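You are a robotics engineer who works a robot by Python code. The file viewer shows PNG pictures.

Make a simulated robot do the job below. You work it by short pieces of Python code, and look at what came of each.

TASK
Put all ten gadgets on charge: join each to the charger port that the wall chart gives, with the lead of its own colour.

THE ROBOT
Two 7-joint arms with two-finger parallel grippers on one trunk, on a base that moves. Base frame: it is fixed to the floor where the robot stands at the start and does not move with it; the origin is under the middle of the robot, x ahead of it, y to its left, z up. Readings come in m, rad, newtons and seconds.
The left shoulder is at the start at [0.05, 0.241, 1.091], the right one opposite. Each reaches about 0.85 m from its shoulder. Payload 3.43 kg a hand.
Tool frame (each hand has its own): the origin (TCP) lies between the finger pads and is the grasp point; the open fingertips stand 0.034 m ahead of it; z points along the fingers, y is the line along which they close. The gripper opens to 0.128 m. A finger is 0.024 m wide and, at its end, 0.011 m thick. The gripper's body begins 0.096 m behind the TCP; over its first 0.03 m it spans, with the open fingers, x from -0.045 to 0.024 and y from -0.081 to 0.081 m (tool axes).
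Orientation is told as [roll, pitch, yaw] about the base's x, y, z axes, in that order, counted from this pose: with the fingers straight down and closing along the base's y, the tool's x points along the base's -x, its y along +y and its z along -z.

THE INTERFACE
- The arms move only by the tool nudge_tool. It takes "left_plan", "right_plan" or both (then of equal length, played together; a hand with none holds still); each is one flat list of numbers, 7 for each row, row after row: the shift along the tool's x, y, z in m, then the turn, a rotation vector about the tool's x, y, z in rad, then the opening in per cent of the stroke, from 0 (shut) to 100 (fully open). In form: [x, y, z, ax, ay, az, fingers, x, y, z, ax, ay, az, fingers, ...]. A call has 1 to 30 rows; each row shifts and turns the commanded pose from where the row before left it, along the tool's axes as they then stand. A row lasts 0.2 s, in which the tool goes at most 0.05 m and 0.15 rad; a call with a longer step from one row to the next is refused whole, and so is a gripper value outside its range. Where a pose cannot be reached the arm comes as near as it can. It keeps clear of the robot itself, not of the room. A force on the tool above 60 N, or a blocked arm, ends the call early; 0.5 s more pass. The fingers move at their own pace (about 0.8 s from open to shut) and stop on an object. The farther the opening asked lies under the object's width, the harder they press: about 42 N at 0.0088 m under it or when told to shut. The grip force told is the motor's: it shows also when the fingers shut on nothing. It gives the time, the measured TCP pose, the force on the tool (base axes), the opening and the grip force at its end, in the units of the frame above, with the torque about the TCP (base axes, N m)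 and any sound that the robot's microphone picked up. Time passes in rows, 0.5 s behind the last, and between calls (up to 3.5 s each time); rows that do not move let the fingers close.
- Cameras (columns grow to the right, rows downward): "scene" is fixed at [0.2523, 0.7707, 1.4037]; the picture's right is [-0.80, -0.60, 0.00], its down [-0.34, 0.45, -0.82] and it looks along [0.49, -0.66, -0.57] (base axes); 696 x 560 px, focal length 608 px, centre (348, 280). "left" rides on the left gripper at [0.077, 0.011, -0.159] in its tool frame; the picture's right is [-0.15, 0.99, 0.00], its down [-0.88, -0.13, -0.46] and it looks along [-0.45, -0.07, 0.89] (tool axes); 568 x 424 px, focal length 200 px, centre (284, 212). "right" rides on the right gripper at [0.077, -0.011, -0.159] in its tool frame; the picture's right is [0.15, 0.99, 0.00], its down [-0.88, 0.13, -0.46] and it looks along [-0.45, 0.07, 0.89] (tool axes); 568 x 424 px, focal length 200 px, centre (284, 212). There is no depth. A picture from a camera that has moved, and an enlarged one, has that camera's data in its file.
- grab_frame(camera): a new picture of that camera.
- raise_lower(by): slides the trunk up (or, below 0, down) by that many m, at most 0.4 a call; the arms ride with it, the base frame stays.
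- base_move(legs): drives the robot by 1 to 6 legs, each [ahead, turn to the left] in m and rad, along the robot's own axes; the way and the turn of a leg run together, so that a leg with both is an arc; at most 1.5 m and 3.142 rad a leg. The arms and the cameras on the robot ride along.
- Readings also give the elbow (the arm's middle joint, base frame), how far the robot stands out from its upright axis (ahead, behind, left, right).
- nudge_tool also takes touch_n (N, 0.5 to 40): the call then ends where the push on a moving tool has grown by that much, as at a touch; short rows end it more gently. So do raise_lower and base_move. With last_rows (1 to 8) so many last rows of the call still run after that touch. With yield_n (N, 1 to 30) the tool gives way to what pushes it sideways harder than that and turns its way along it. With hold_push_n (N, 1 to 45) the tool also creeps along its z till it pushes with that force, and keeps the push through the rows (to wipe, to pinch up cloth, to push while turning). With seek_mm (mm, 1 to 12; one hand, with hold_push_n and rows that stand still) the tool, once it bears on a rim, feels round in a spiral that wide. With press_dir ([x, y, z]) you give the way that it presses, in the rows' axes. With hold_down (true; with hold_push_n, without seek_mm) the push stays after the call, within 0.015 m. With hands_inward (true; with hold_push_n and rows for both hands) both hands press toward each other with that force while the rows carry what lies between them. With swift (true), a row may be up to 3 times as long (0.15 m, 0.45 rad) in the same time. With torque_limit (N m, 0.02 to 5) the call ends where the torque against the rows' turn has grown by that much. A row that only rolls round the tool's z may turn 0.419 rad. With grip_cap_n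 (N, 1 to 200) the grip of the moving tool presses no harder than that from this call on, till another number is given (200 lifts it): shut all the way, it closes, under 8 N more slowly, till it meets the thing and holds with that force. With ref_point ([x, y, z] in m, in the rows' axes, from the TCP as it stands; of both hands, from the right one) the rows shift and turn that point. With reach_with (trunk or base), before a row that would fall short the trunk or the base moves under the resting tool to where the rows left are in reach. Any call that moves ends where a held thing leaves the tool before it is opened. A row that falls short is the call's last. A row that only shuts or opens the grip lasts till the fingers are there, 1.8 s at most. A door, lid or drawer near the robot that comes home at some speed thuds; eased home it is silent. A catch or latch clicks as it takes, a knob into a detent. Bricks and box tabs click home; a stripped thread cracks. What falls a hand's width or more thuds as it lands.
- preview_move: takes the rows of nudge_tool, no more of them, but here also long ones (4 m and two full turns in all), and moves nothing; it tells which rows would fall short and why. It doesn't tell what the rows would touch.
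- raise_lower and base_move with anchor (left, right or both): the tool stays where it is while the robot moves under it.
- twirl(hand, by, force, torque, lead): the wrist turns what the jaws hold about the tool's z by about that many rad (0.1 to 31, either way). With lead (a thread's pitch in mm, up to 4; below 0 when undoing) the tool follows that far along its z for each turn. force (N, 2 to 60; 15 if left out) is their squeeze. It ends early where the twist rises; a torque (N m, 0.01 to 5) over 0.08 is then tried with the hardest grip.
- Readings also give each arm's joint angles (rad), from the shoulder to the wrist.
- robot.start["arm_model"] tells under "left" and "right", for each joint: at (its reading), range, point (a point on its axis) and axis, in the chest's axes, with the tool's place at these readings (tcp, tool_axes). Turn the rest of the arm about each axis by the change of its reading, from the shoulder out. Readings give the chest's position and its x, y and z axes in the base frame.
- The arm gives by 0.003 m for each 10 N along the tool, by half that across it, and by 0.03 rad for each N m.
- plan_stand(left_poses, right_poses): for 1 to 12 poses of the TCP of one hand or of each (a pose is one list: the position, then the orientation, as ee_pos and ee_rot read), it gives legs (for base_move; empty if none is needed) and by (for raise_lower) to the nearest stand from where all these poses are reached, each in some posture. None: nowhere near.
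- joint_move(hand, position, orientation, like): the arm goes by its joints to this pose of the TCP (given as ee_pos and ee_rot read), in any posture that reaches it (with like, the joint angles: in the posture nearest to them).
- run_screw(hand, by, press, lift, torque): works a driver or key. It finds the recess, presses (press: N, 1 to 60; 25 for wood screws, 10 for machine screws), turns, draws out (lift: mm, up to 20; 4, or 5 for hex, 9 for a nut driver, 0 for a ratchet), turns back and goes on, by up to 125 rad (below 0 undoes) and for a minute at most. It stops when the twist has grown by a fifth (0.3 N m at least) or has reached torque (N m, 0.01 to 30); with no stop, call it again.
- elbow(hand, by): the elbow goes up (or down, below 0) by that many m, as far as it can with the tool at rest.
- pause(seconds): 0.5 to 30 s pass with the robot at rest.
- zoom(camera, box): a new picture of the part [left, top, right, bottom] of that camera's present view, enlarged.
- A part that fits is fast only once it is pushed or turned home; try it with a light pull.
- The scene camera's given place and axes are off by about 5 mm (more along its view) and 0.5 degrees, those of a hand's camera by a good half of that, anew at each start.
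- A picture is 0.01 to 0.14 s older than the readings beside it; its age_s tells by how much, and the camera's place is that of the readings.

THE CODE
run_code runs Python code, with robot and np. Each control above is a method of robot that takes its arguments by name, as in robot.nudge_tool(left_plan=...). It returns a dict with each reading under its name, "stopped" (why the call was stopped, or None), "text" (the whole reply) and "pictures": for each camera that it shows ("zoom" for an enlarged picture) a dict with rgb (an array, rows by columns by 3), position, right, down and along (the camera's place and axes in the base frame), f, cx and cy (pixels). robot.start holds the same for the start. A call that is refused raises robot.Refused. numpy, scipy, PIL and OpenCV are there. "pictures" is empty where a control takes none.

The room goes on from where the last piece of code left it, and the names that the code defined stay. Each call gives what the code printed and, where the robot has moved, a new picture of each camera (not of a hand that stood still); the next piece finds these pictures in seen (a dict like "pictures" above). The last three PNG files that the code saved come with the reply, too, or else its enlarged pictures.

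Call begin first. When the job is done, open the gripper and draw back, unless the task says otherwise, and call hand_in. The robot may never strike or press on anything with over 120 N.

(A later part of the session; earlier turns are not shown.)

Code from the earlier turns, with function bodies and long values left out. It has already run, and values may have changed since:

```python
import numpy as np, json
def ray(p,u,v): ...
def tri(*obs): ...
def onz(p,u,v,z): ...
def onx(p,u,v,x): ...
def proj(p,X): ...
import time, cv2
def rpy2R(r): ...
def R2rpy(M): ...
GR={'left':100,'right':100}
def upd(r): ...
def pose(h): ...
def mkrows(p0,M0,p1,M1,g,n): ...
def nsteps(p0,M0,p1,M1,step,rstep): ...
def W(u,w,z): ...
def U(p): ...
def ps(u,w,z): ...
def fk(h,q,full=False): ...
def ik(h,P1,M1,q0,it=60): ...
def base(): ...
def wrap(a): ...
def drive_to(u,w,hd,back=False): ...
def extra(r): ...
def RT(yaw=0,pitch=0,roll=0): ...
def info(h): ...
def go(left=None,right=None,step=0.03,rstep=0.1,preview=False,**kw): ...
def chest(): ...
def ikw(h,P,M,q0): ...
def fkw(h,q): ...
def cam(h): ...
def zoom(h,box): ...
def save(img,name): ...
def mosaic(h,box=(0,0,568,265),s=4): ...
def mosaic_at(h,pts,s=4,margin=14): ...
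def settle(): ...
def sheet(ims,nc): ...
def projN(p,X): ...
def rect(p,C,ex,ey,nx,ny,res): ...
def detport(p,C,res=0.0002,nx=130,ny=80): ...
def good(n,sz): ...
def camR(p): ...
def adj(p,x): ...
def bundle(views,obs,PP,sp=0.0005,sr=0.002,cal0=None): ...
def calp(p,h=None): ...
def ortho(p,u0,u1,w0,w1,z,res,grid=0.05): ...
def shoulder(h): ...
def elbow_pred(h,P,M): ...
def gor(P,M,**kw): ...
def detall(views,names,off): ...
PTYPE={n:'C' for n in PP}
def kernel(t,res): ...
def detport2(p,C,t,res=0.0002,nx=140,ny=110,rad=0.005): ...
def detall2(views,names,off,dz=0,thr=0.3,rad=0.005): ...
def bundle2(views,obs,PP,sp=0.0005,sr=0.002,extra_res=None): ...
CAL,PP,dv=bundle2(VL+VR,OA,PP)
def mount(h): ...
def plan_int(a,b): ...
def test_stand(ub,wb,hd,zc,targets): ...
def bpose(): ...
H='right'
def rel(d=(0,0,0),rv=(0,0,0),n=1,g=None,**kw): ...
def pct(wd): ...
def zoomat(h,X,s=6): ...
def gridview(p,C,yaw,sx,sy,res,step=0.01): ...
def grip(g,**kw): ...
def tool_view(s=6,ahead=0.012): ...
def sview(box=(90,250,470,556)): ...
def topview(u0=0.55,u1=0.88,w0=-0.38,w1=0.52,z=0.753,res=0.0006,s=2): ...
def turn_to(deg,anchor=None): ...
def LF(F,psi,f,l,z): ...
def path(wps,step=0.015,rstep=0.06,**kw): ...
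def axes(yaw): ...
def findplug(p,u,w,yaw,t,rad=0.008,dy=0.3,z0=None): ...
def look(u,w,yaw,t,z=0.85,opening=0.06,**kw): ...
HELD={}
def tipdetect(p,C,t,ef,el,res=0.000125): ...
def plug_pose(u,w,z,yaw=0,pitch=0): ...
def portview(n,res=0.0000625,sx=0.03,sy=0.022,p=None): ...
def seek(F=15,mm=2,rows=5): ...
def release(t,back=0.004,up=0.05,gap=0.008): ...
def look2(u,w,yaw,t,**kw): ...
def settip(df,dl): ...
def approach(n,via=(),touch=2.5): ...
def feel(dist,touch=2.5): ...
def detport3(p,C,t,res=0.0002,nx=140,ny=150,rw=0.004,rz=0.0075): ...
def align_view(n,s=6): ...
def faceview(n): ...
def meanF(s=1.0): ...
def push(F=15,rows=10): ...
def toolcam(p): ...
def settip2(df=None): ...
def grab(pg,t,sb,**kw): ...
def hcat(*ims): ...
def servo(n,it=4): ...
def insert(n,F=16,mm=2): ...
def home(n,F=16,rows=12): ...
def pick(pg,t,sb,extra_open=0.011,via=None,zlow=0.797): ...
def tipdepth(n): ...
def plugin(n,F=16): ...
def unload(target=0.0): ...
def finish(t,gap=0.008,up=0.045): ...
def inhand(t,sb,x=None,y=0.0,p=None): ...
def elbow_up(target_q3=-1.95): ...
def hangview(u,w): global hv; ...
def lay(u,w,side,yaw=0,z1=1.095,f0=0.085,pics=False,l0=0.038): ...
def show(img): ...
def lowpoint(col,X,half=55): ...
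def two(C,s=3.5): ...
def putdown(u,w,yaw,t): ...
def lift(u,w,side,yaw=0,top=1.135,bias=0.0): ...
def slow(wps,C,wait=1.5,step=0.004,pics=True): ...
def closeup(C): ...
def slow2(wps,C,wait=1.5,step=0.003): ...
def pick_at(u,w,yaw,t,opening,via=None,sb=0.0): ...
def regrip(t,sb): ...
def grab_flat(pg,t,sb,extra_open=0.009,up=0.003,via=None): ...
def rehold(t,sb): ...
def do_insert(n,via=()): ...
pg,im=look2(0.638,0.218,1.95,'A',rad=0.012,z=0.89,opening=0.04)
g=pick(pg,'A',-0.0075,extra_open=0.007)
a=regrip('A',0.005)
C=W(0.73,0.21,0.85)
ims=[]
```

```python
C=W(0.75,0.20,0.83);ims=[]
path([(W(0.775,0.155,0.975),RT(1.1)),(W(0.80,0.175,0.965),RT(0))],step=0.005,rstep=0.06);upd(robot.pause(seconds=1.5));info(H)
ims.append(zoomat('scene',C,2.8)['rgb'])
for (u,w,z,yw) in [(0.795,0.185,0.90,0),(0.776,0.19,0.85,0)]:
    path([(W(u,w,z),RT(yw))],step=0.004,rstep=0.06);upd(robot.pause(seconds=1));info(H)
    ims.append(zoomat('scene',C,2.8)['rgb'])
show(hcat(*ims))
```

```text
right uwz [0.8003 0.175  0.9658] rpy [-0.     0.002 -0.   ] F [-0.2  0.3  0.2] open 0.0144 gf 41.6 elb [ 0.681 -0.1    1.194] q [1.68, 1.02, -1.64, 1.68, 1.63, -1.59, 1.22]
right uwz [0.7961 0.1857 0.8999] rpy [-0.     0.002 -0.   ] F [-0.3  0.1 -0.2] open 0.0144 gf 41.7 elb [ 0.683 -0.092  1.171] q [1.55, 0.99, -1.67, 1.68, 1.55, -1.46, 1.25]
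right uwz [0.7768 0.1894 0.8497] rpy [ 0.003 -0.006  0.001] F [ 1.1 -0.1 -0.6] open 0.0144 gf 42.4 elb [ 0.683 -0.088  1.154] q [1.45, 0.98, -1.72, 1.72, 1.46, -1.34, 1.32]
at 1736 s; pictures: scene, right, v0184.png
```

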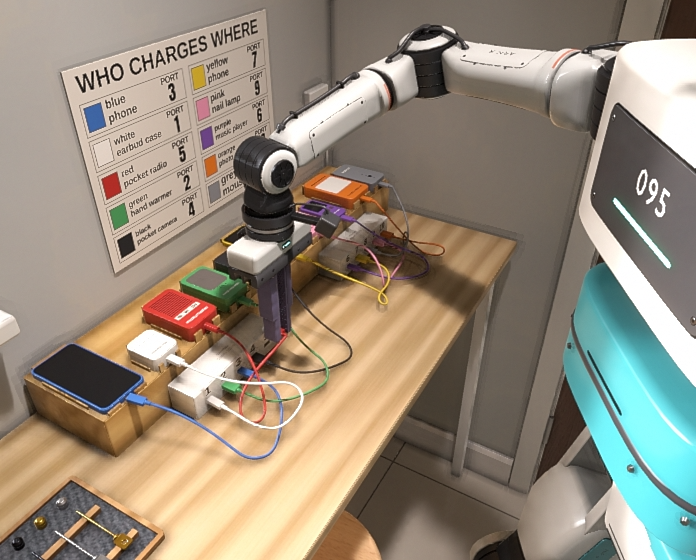

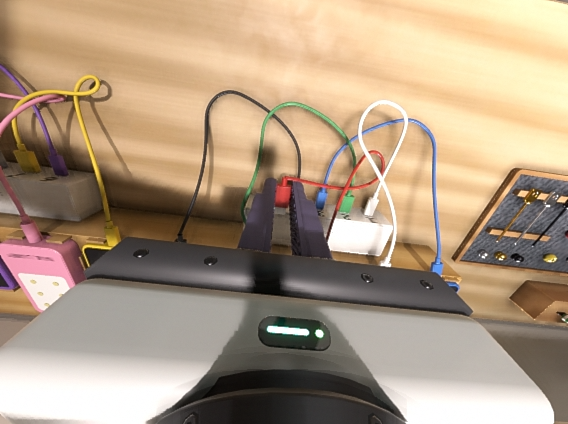

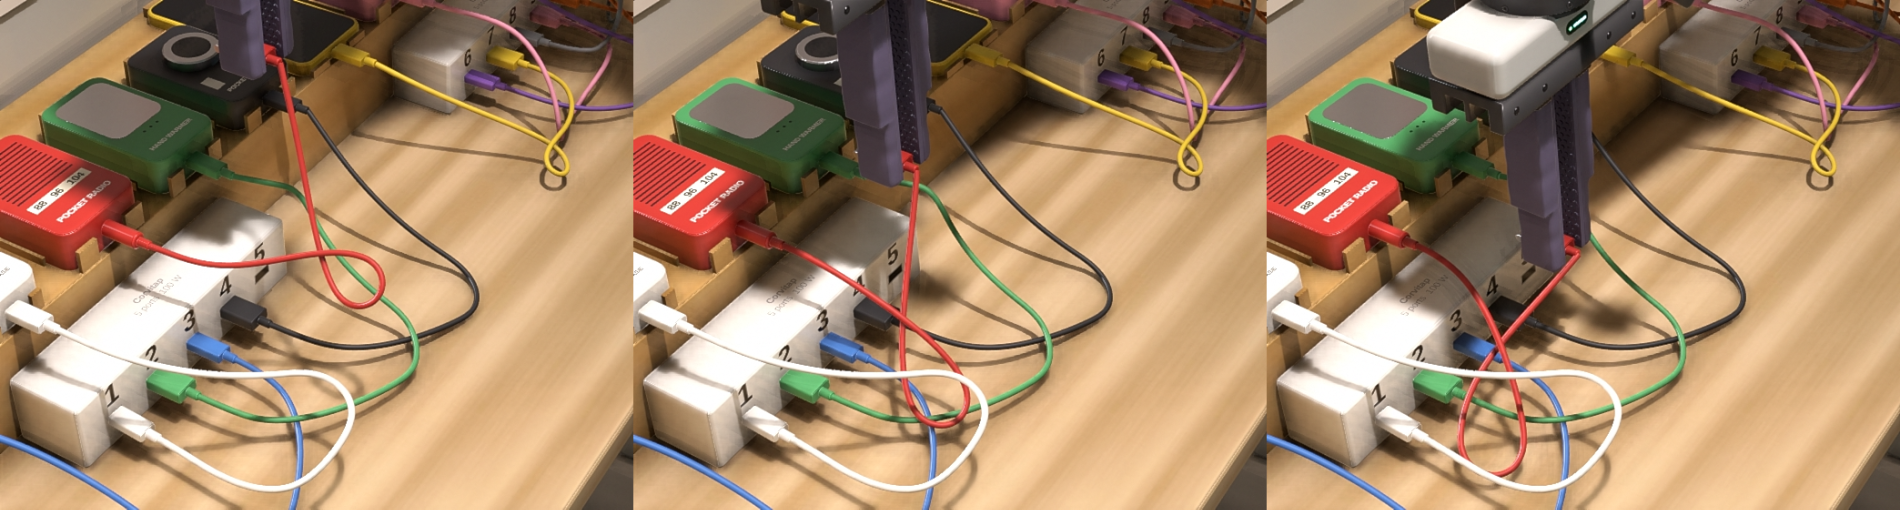

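```python
pu=U(PP['p5']);print(pu,PTYPE['p5'])
path([plug_pose(0.799,0.182,0.797),plug_pose(0.799,pu[1],0.788),plug_pose(0.80,pu[1],0.772)],step=0.003,rstep=0.02);settle();info(H)
b=zoomat('scene',W(0.76,0.22,0.79),3.5)['rgb'];show(b)
snap=do_insert('p5')
```

```text
[0.8127 0.1747 0.7694] A
right uwz [0.7769 0.1739 0.8016] rpy [-0.005  0.01   0.001] F [ 0.1  0.7 -0.3] open 0.0144 gf 42.3 elb [ 0.681 -0.088  1.135] q [1.36, 0.97, -1.74, 1.66, 1.42, -1.25, 1.28]
right uwz [0.7833 0.1758 0.8015] rpy [-0.005  0.001 -0.001] F [-0.8  0.2 -0.3] open 0.0144 gf 42.1 elb [ 0.683 -0.09   1.137] q [1.36, 0.96, -1.74, 1.64, 1.42, -1.25, 1.27]
p5 score 0.45 port-map [ 0.8 -0.   0.4] port-tip [ 5.7 -0.1 -2.3] by ee [ 5.8 -0.9 -1.8] ypr [-0.003 -0.004 -0.002]
p5 score 0.45 port-map [ 0.8 -0.   0.4] port-tip [ 5.7 -0.1 -2.3] by ee [ 5.8 -0.9 -1.8] ypr [-0.003 -0.004 -0.002]
p5 score 0.41 port-map [0.1 0.4 0.1] port-tip [ 5.4 -0.1 -0.8] by ee [ 4.8 -0.6 -1.4] ypr [-0.004 -0.005 -0.004]
servo True -5.542533962485212e-05 -0.0003337502734468305
advance [5.6 0.9 0.4] tip-port [0.5 1.4 1.6] clock 1745.4 snap False
right uwz [0.7899 0.1763 0.8015] rpy [-0.01   0.01   0.002] F [-7.  -0.9  4. ] open 0.0144 gf 41.8 elb [ 0.684 -0.085  1.137] q [1.35, 0.95, -1.73, 1.6, 1.44, -1.26, 1.24]
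  >> heard: snap
advance [ 7.  -1.2  0.3] tip-port [7.  0.1 1.5] clock 1748.0 snap True
right uwz [0.7969 0.1751 0.8018] rpy [-0.01   0.027  0.001] F [-16.9  -0.    5.1] open 0.0144 gf 42.0 elb [ 0.681 -0.077  1.136] q [1.35, 0.94, -1.72, 1.55, 1.46, -1.27, 1.2]
snap True
at 1748 s; pictures: scene, right, v0185.png, v0186.png
```

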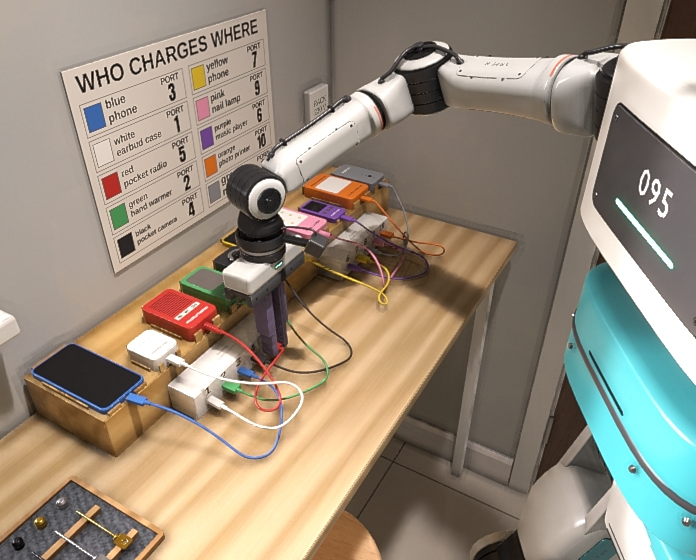

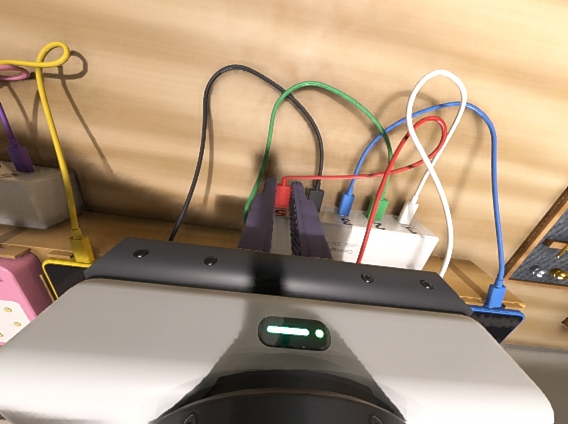

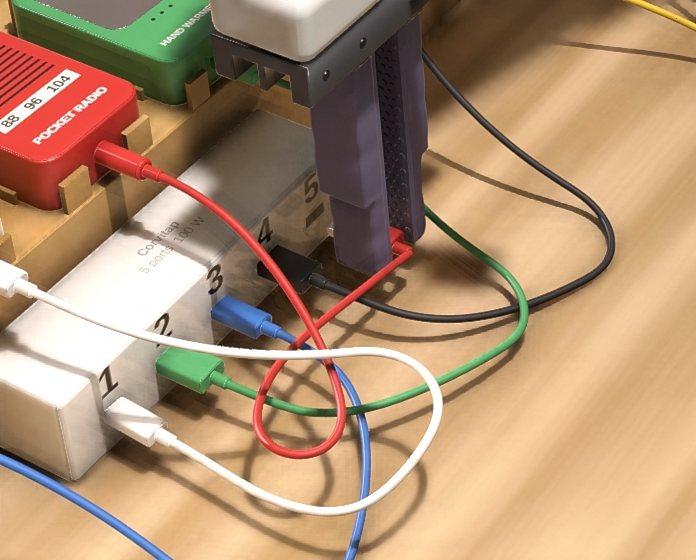

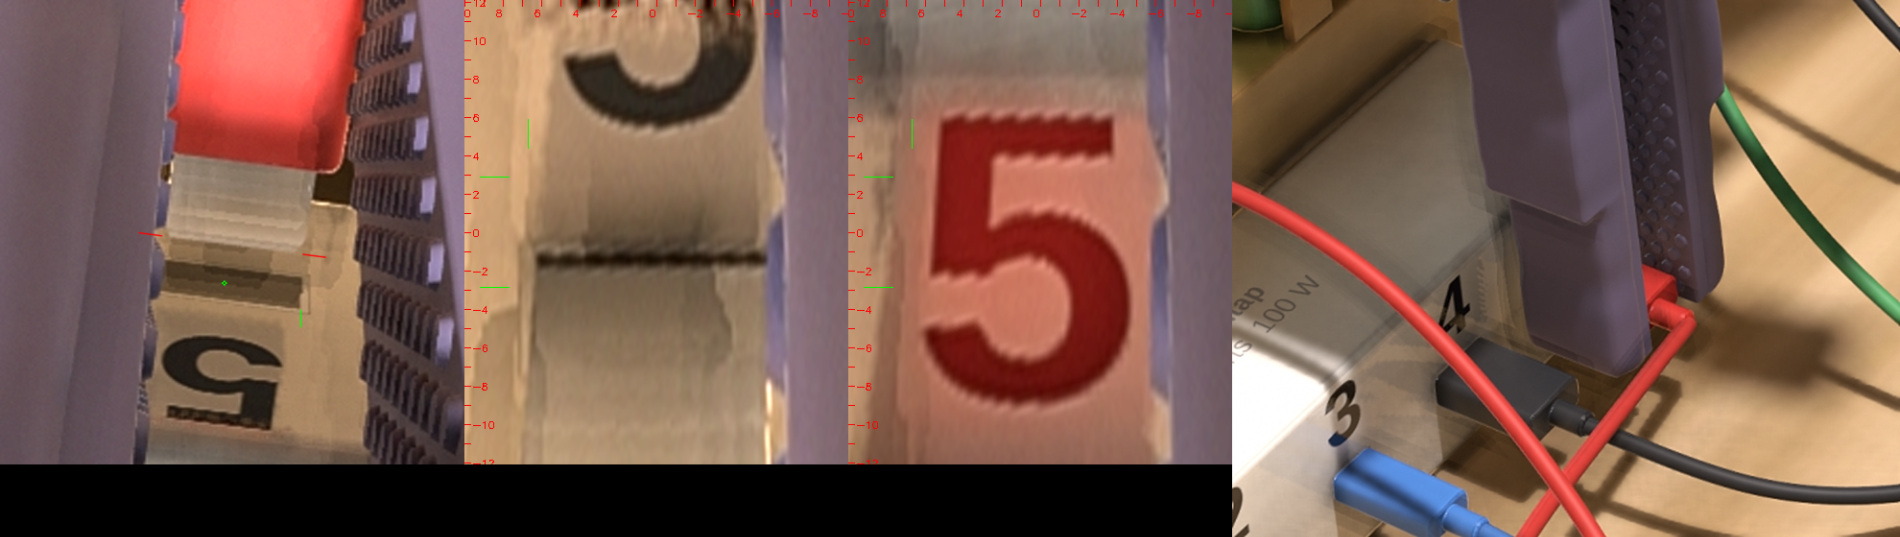

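```python
finish('A',gap=0.005,up=0.11)
GR[H]=100
path([(W(0.78,0.24,0.95),RT(0,-0.1)),(W(0.83,0.24,0.95),RT(0,-0.1))],step=0.015);upd(robot.pause(seconds=3));info(H)
p=calp(mosaic(H,(142,0,426,318),4),H)
show(ortho(p,0.66,0.85,0.10,0.40,0.773,0.00022,grid=0.02))
show(ortho(p,0.80,0.92,0.04,0.45,0.832,0.00022,grid=0.02))
show(hcat(zoomat('scene',W(0.80,0.26,0.79),3.2)['rgb'],zoomat('scene',W(0.81,0.243,0.77),6)['rgb']))
```

```text
pull test [2.  1.  1.8] moved mm [-0.2 -0.1 -0.1]
rest [0.9 0.9 0.4]
right uwz [0.8298 0.2394 0.9515] rpy [ 0.003 -0.1   -0.   ] F [ 0.2 -0.1  0.8] open 0.1276 gf 0.0 elb [ 0.699 -0.042  1.19 ] q [1.59, 0.82, -1.6, 1.53, 1.49, -1.53, 1.27]
at 1766 s; pictures: scene, right, v0187.png, v0188.png, v0189.png
```

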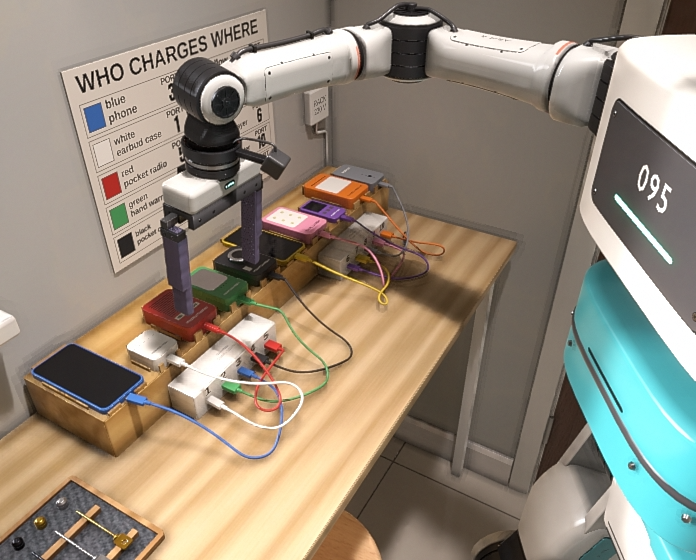

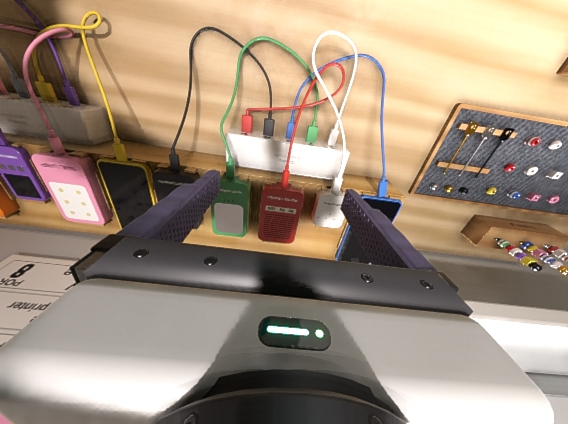

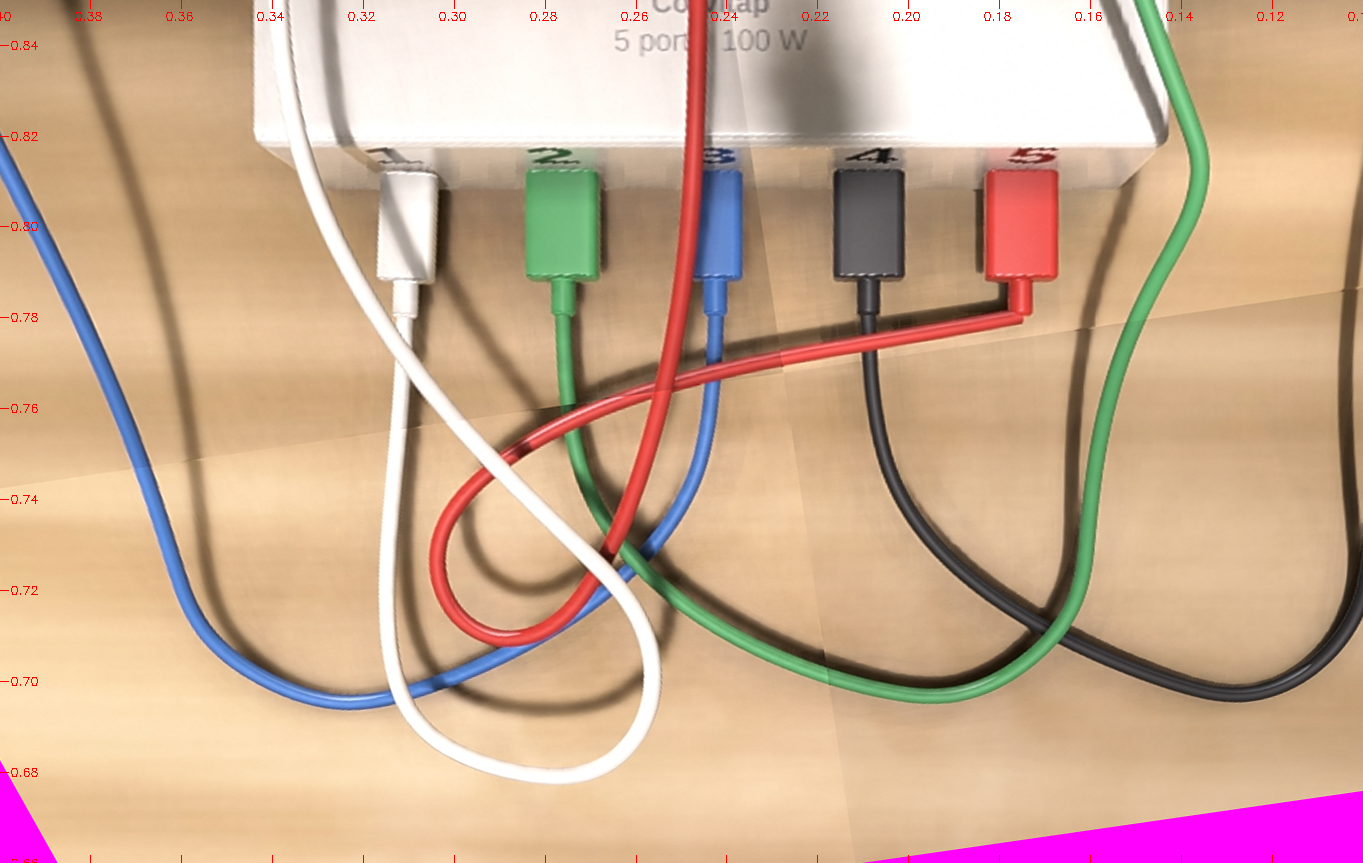

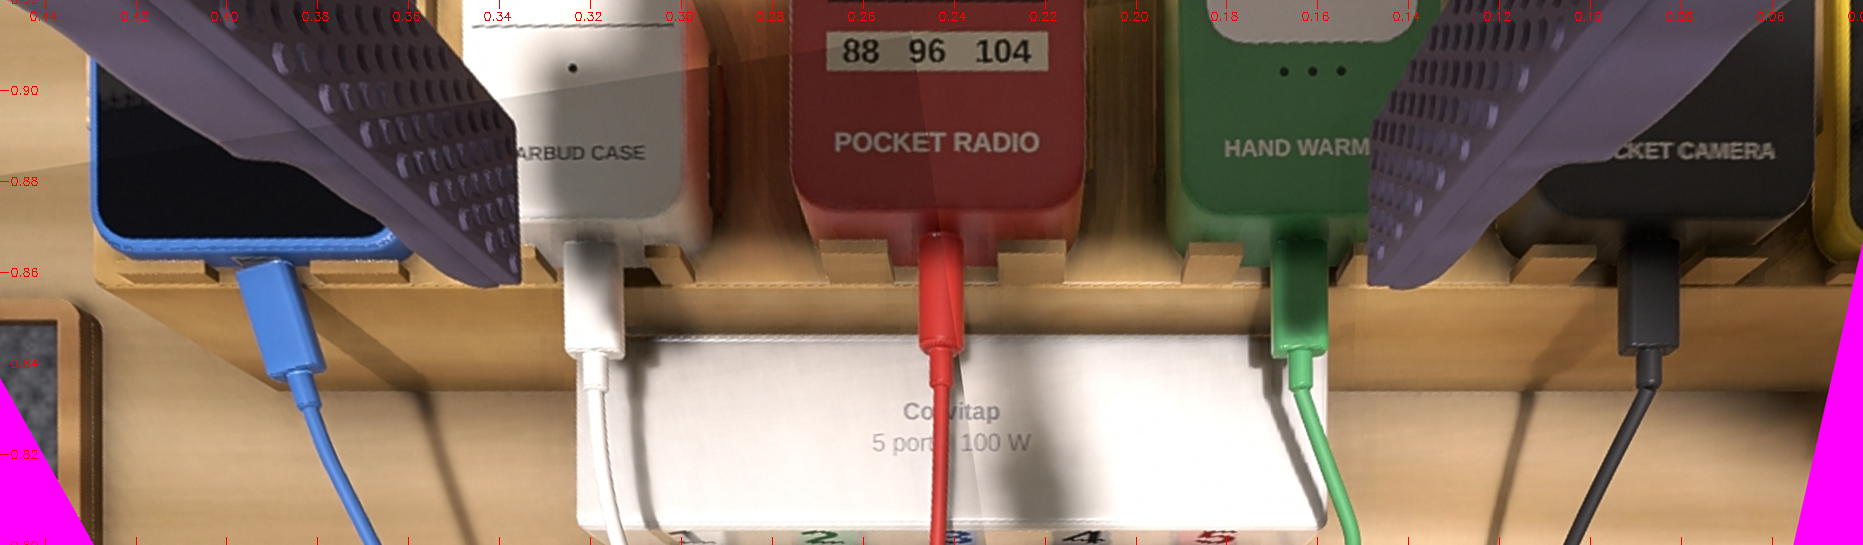

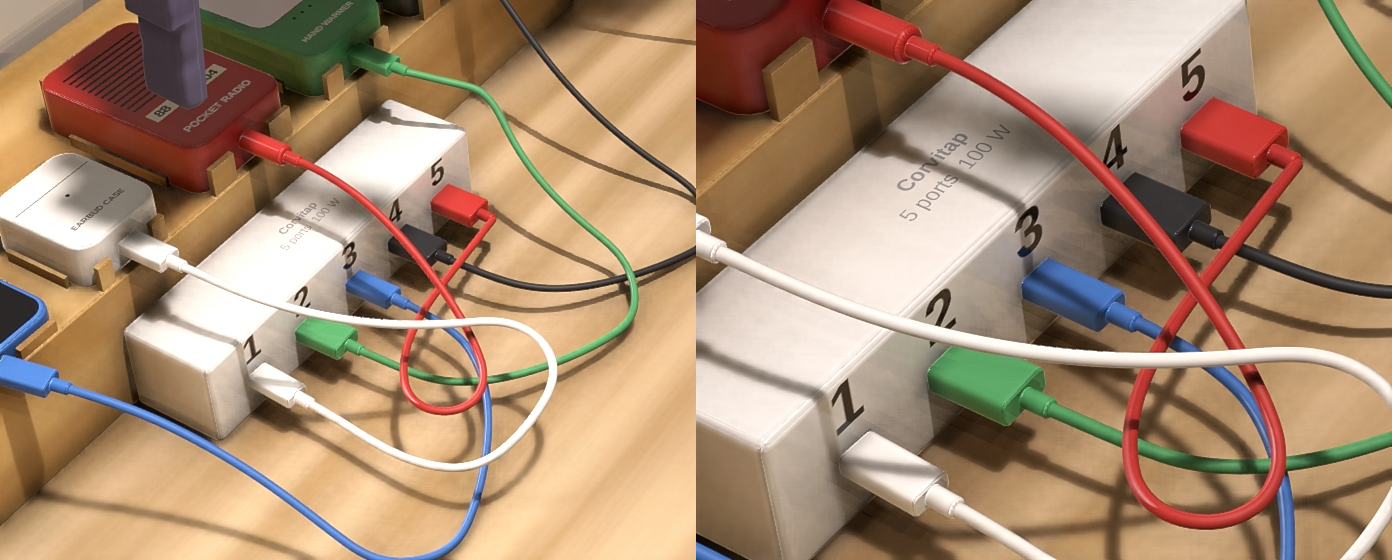

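```python
path([(W(0.79,0.24,0.96),RT(0,0))],step=0.02)
turn_to(42,'right');info(H)
GR[H]=pct(0.05)
path([(W(0.83,0.39,0.95),RT(0.1)),(W(0.848,0.394,0.915),RT(0.1))],step=0.02);settle();info(H)
X=W(0.855,0.395,0.8268)
pz=zoomat(H,X,6);print(U(PP['blue']))
show(hcat(gridview(pz,X,0,0.06,0.06,0.0001,step=0.005),zoomat('scene',X,8)['rgb']))
```

```text
base [ 0.223   0.1943 41.8587]
right uwz [0.7896 0.2396 0.9595] rpy [0.005 0.002 0.007] F [1.2 0.3 0.2] open 0.1276 gf 0.1 elb [ 0.715 -0.054  1.186] q [1.57, 1.13, -1.54, 1.79, 1.58, -1.6, 1.38]
right uwz [0.8481 0.3942 0.9148] rpy [ 0.    -0.001  0.098] F [-0.   1.4 -0.5] open 0.0494 gf 0.0 elb [0.724 0.119 1.165] q [1.5, 0.57, -1.55, 1.05, 1.53, -1.52, 1.11]
[0.8668 0.3993 0.8234]
at 1772 s; pictures: scene, right, left, v0190.png
```

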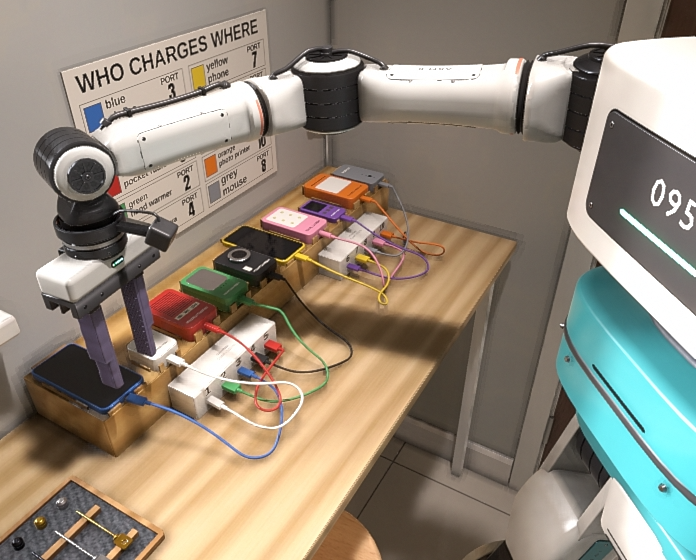

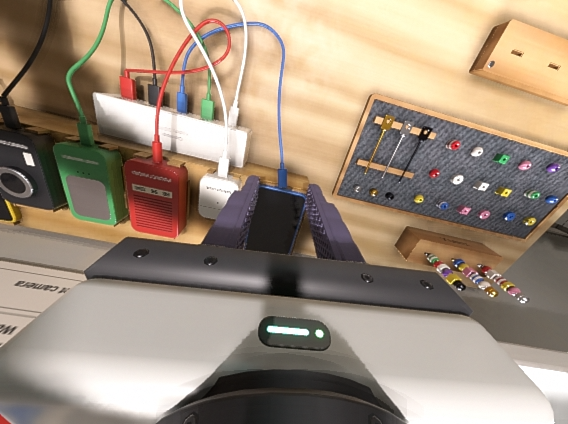

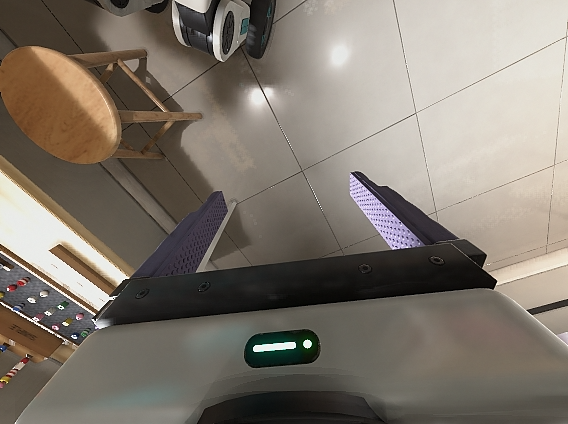

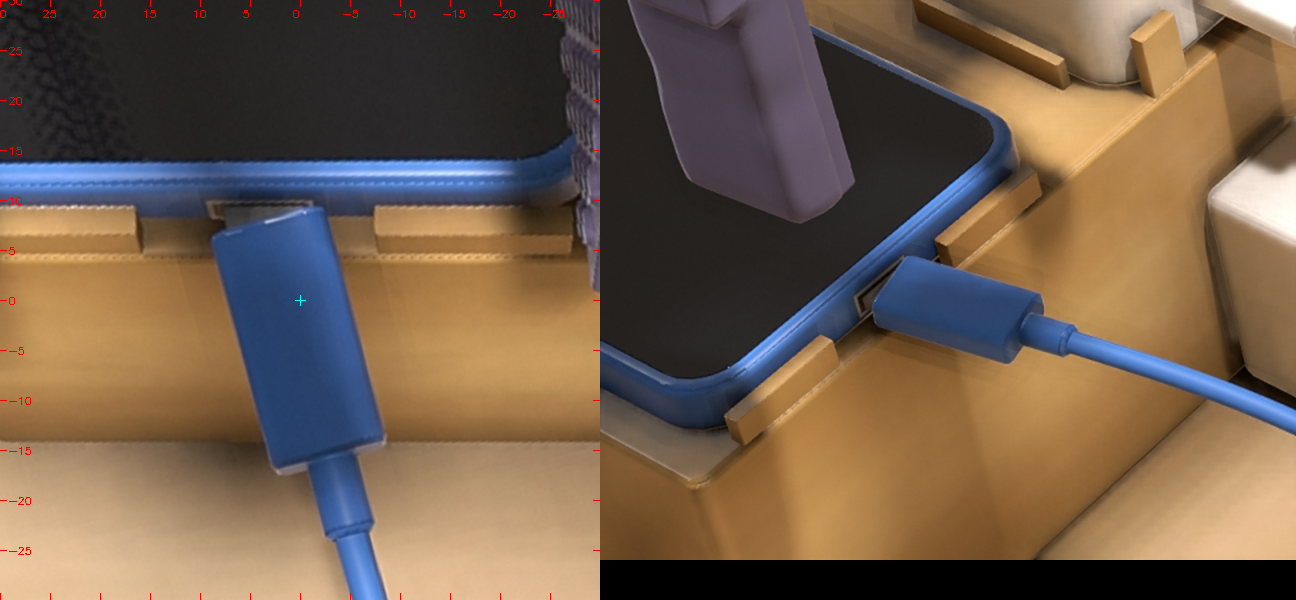

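```python
ps=zoomat('scene',X,8)
a=gridview(pz,X,0,0.04,0.06,0.00006,step=0.005);b=gridview(ps,X,0,0.04,0.06,0.00006,step=0.005)
show(hcat(a,b));print(U(pz['position']),U(ps['position']))
```

```text
[0.7727 0.3775 1.0758] [0.3414 0.7376 1.4022]
at 1772 s; pictures: v0191.png
```

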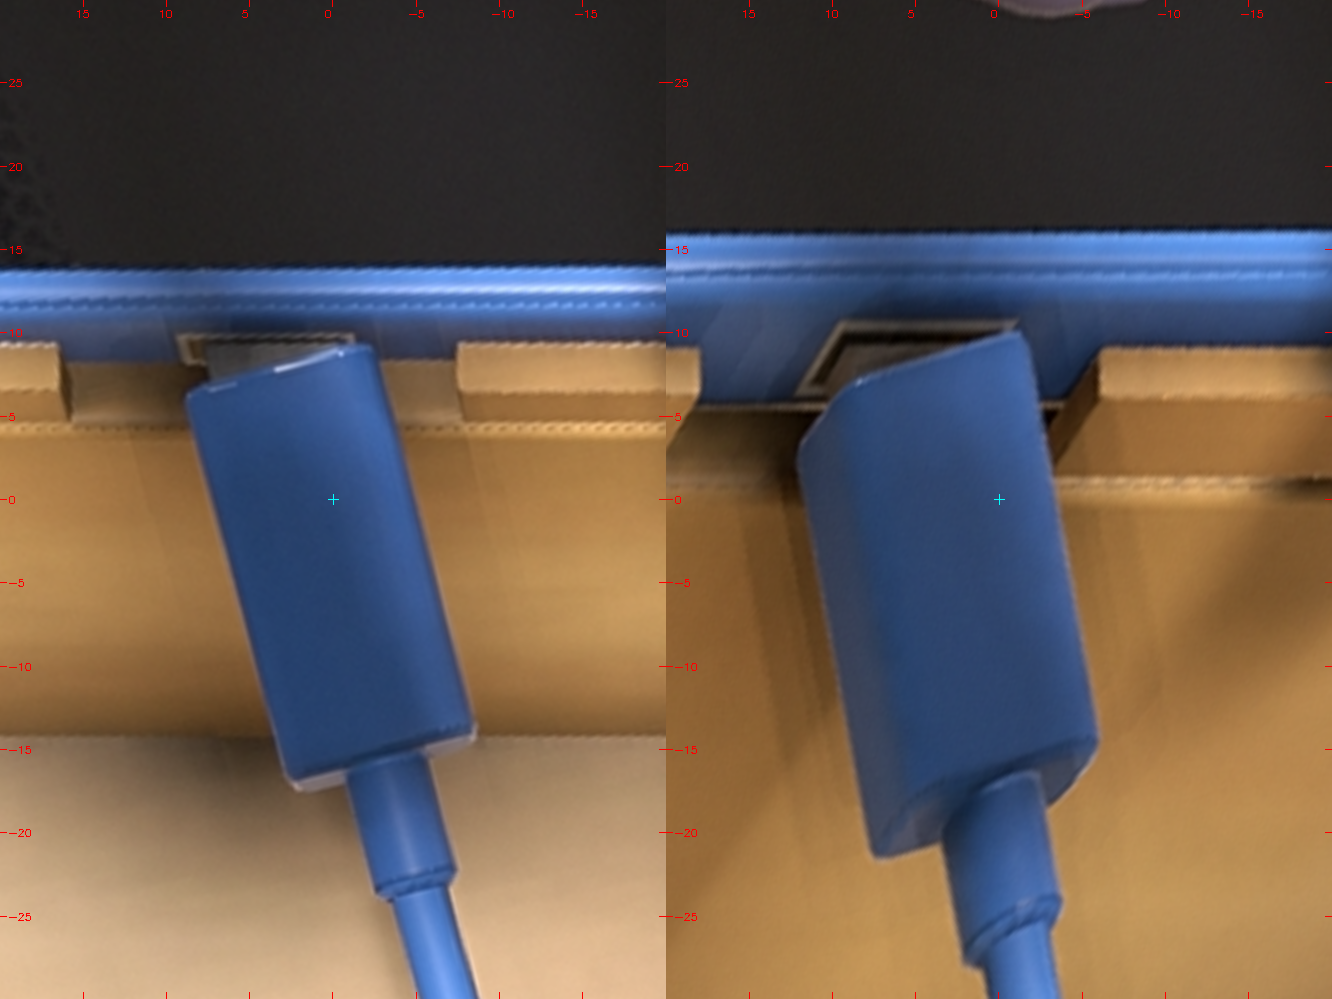

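```python
Mb=RT(0.263,-0.10);Cb=W(0.8521,0.3951,0.8222)
Pb=Cb-Mb@np.array([-0.009,0,0.031]);print(U(Pb))
GR[H]=pct(0.021)
path([(Pb-Mb[:,2]*0.04,Mb)],step=0.008,rstep=0.04);settle()
path([(Pb-Mb[:,2]*0.014,Mb)],step=0.004);settle();info(H)
def tv(zt,x=-0.009):
    p=tool_view();q=toolcam(p);res=0.0001;n=480
    im=rect(q,np.array([x,0,zt]),np.array([0,-1.,0]),np.array([1.,0,0]),n,n,res).copy()
    cv2.rectangle(im,(int(240-57.5),240-115),(int(240+57.5),240+115),(0,255,0),1);return im
P,M=pose(H);zt=(M.T@(Cb-P))[2]-0.00325;print(M.T@(Cb-P))
show(hcat(tv(zt),zoomat('scene',Cb,8)['rgb']))
```

```text
[0.8405 0.392  0.8521]
right uwz [0.8394 0.3917 0.8651] rpy [-0.003 -0.101  0.265] F [-0.1  0.4 -0.1] open 0.0208 gf 0.1 elb [0.725 0.108 1.147] q [1.43, 0.62, -1.62, 1.2, 1.42, -1.37, 1.08]
[-0.0088  0.      0.044 ]
at 1776 s; pictures: scene, right, v0192.png
```

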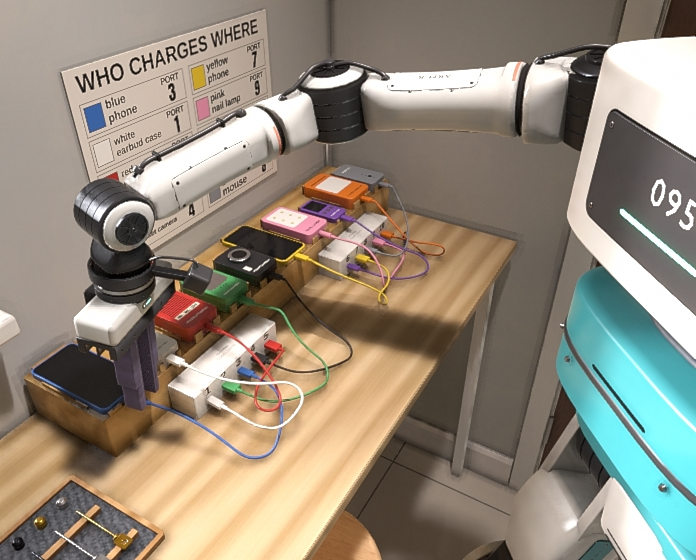

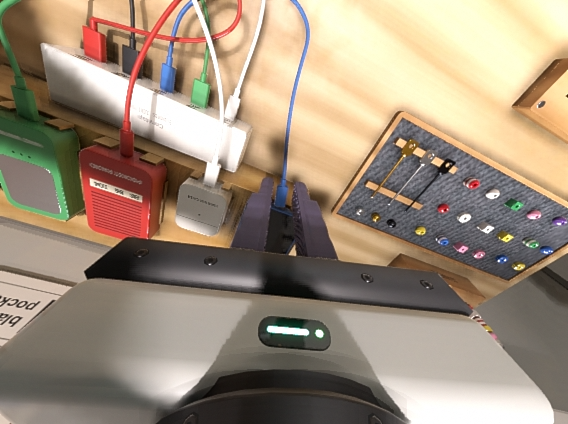

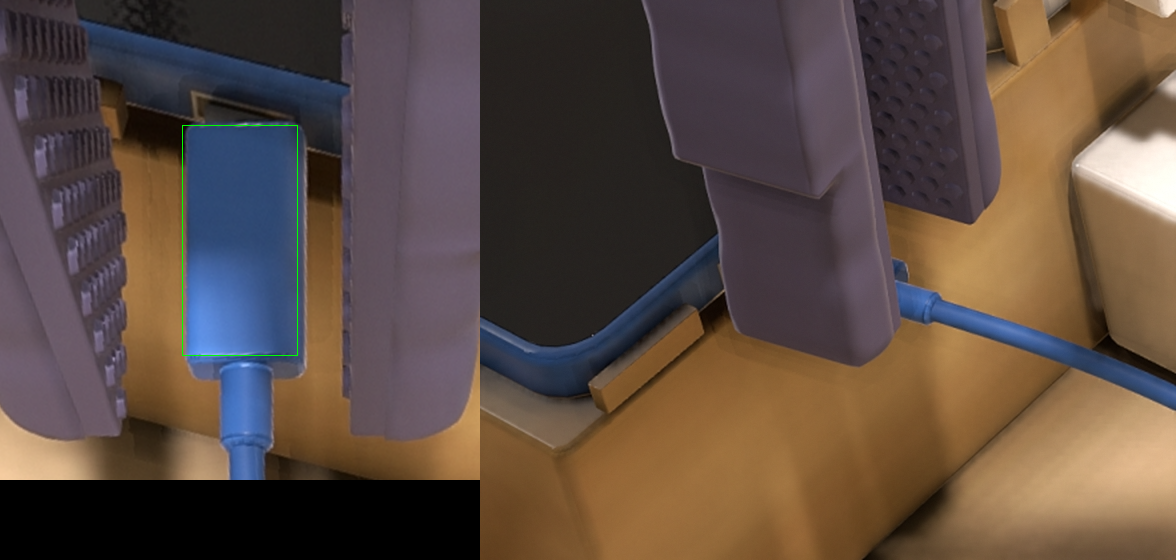

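```python
d=Mb@np.array([0,-0.0005,0.0135]);r=rel(U(d),n=10,touch_n=3);print(r['stopped']);settle();info(H)
P,M=pose(H);print(M.T@(Cb-P));a=tv((M.T@(Cb-P))[2]-0.00325)
grip(0,grip_cap_n=6);settle();info(H);print(meanF(0.6))
b=tv(0.0278)
show(hcat(a,b,zoomat('scene',Cb,8)['rgb']))
```

```text
None
right uwz [0.8413 0.3937 0.852 ] rpy [-0.003 -0.101  0.265] F [-0.8 -0.4  0. ] open 0.0208 gf 0.1 elb [0.724 0.106 1.14 ] q [1.41, 0.61, -1.62, 1.18, 1.41, -1.35, 1.07]
[-0.0077 -0.0014  0.0307]
right uwz [0.8416 0.3933 0.8518] rpy [ 0.003 -0.098  0.264] F [ 0.4 -0.6  1. ] open 0.0112 gf 15.8 elb [0.724 0.104 1.142] q [1.41, 0.61, -1.61, 1.18, 1.41, -1.34, 1.06]
[0.3049 0.0247 0.1   ]
at 1782 s; pictures: scene, right, v0193.png
```

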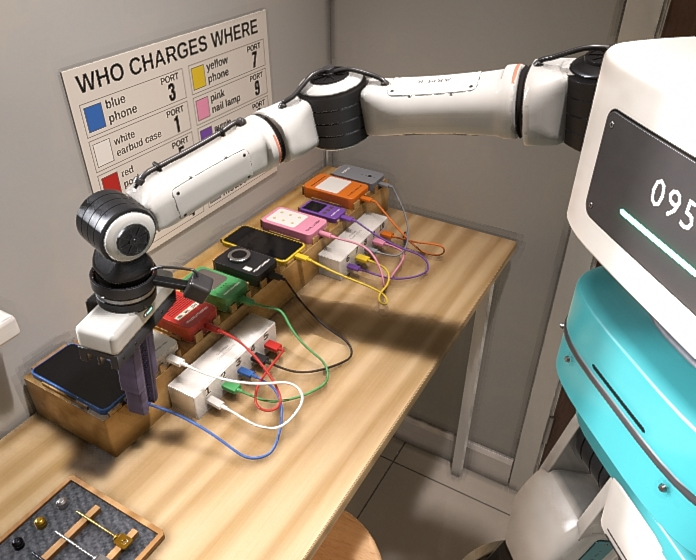

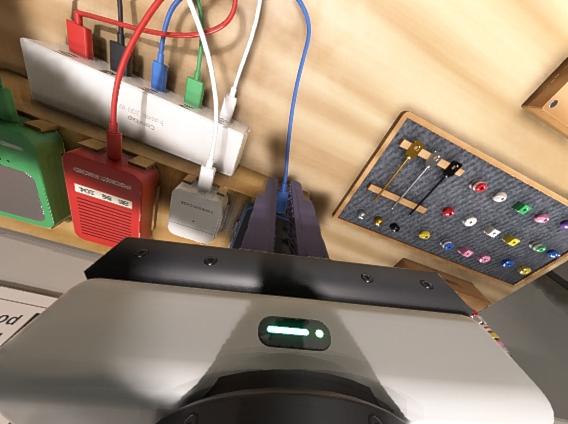

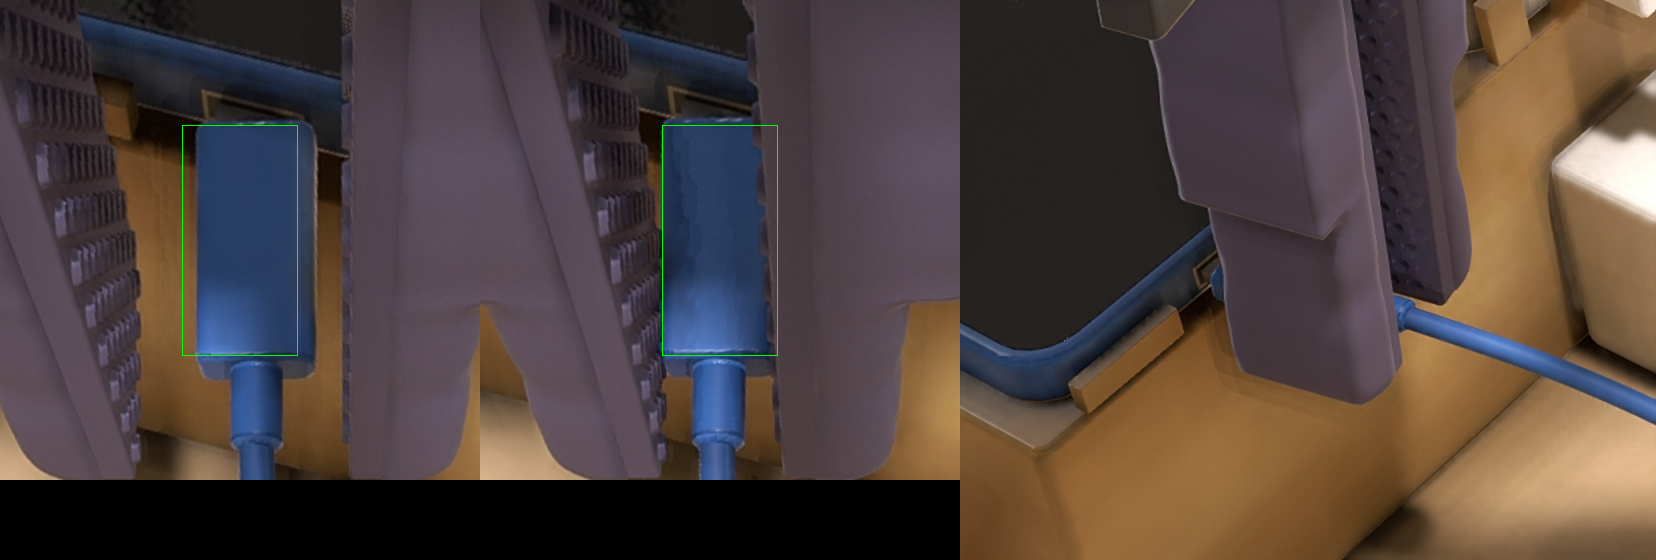

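```python
grip(0,grip_cap_n=200);settle();info(H)
r=rel(U(Mb@np.array([0.012,0,0])),n=12,touch_n=15);print(r['stopped']);settle();info(H)
path([(W(0.826,0.397,0.856),RT(0))],step=0.003,rstep=0.04);settle();info(H)
HELD.clear();HELD.update(t='C',p=tool_view(),P=pose(H)[0],M=RT(0),ef=W(1,0,0),el=W(0,1,0),sb=0.0088)
im=settip2()
P,M=pose(H);Xt=P+M@np.array([-0.018,0,0.0278])
show(hcat(im,gridview(zoomat('scene',Xt,10),Xt,0,0.04,0.04,0.00008,step=0.005),zoomat('scene',PP['blue'],8)['rgb']))
```

```text
right uwz [0.8407 0.392  0.8518] rpy [ 0.004 -0.097  0.263] F [0.4 0.3 0. ] open 0.0109 gf 42.3 elb [0.724 0.104 1.142] q [1.41, 0.61, -1.61, 1.18, 1.41, -1.34, 1.06]
  >> heard: pop
None
right uwz [0.8296 0.389  0.8503] rpy [ 0.003 -0.099  0.264] F [ 0.1 -1.3  0.8] open 0.0109 gf 41.6 elb [0.725 0.1   1.138] q [1.4, 0.63, -1.62, 1.25, 1.4, -1.34, 1.11]
right uwz [0.8267 0.3992 0.8558] rpy [-0.004  0.001 -0.001] F [ 0.9 -0.5 -0.5] open 0.0109 gf 41.9 elb [0.721 0.121 1.14 ] q [1.4, 0.56, -1.57, 1.1, 1.48, -1.43, 1.28]
tip_t [-0.0277  0.      0.031 ]
at 1789 s; pictures: scene, right, v0194.png
```

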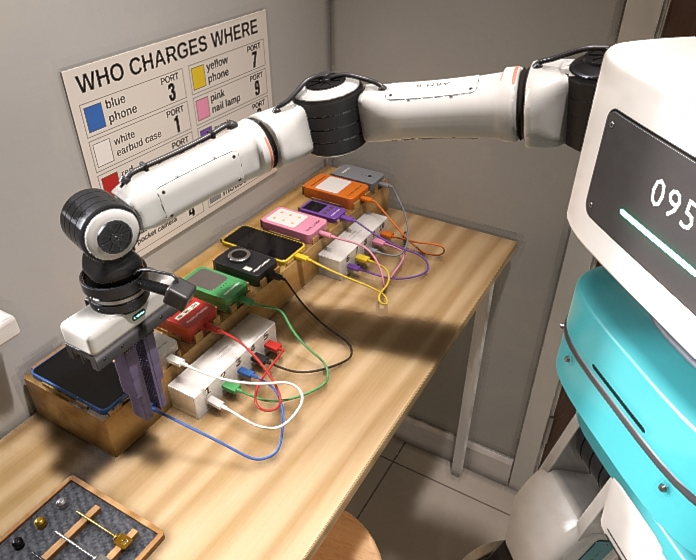

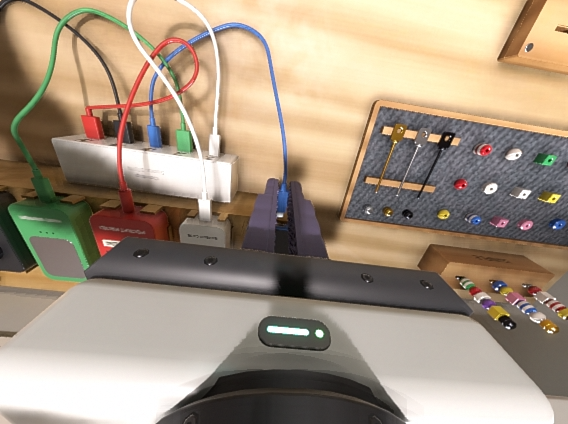

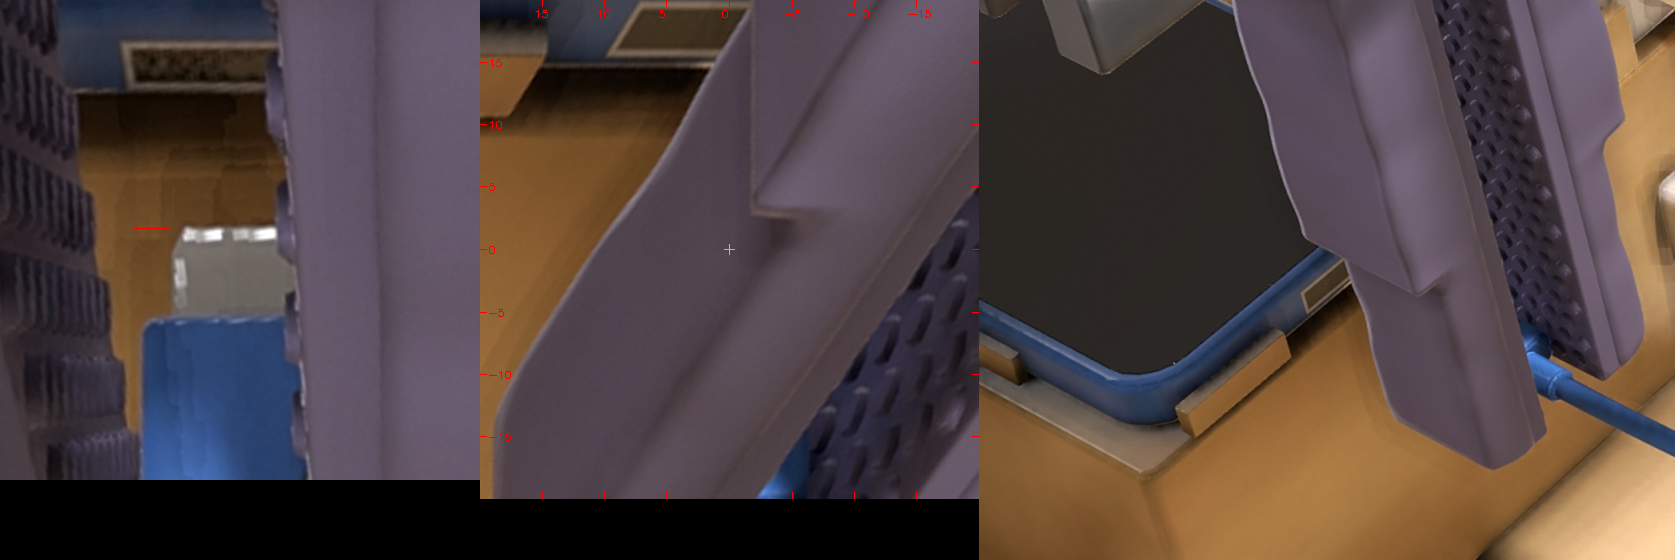

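```python
snap=do_insert('blue')
```

```text
right uwz [0.8319 0.3973 0.8544] rpy [ 0.009 -0.004 -0.   ] F [-0.2  0.5 -0.3] open 0.0109 gf 42.6 elb [0.723 0.12  1.138] q [1.39, 0.56, -1.56, 1.08, 1.48, -1.41, 1.26]
blue score 0.51 port-map [-0.6  0.4 -0.3] port-tip [ 7.4  1.9 -1.5] by ee [ 7.1  1.7 -0.1] ypr [-0.003 -0.004  0.009]
blue score 0.51 port-map [-0.6  0.4 -0.3] port-tip [ 7.4  1.9 -1.5] by ee [ 7.1  1.7 -0.1] ypr [-0.003 -0.004  0.009]
blue score 0.51 port-map [-0.4  0.  -0.2] port-tip [5.5 0.3 0.9] by ee [ 6.4 -0.9  0.1] ypr [-0.003 -0.003  0.008]
servo True 0.0002514383312749444 0.0004451479642813868
advance [ 8.  -0.   1.7] tip-port [1.3 0.8 1.4] clock 1794.1 snap False
right uwz [0.8405 0.3999 0.8559] rpy [ 0.008  0.004 -0.003] F [-7.5 -0.6  1.5] open 0.0109 gf 42.6 elb [0.717 0.126 1.134] q [1.39, 0.54, -1.55, 1.01, 1.49, -1.42, 1.21]
  >> heard: snap
advance [ 5.8 -0.2 -0.1] tip-port [6.7 0.6 1. ] clock 1796.7 snap True
right uwz [0.8464 0.3997 0.8558] rpy [0.003 0.016 0.003] F [-14.7  -2.5   2.2] open 0.0109 gf 42.5 elb [0.719 0.133 1.136] q [1.39, 0.51, -1.54, 0.94, 1.5, -1.43, 1.16]
snap True
at 1797 s; pictures: scene, right, v0195.png
```

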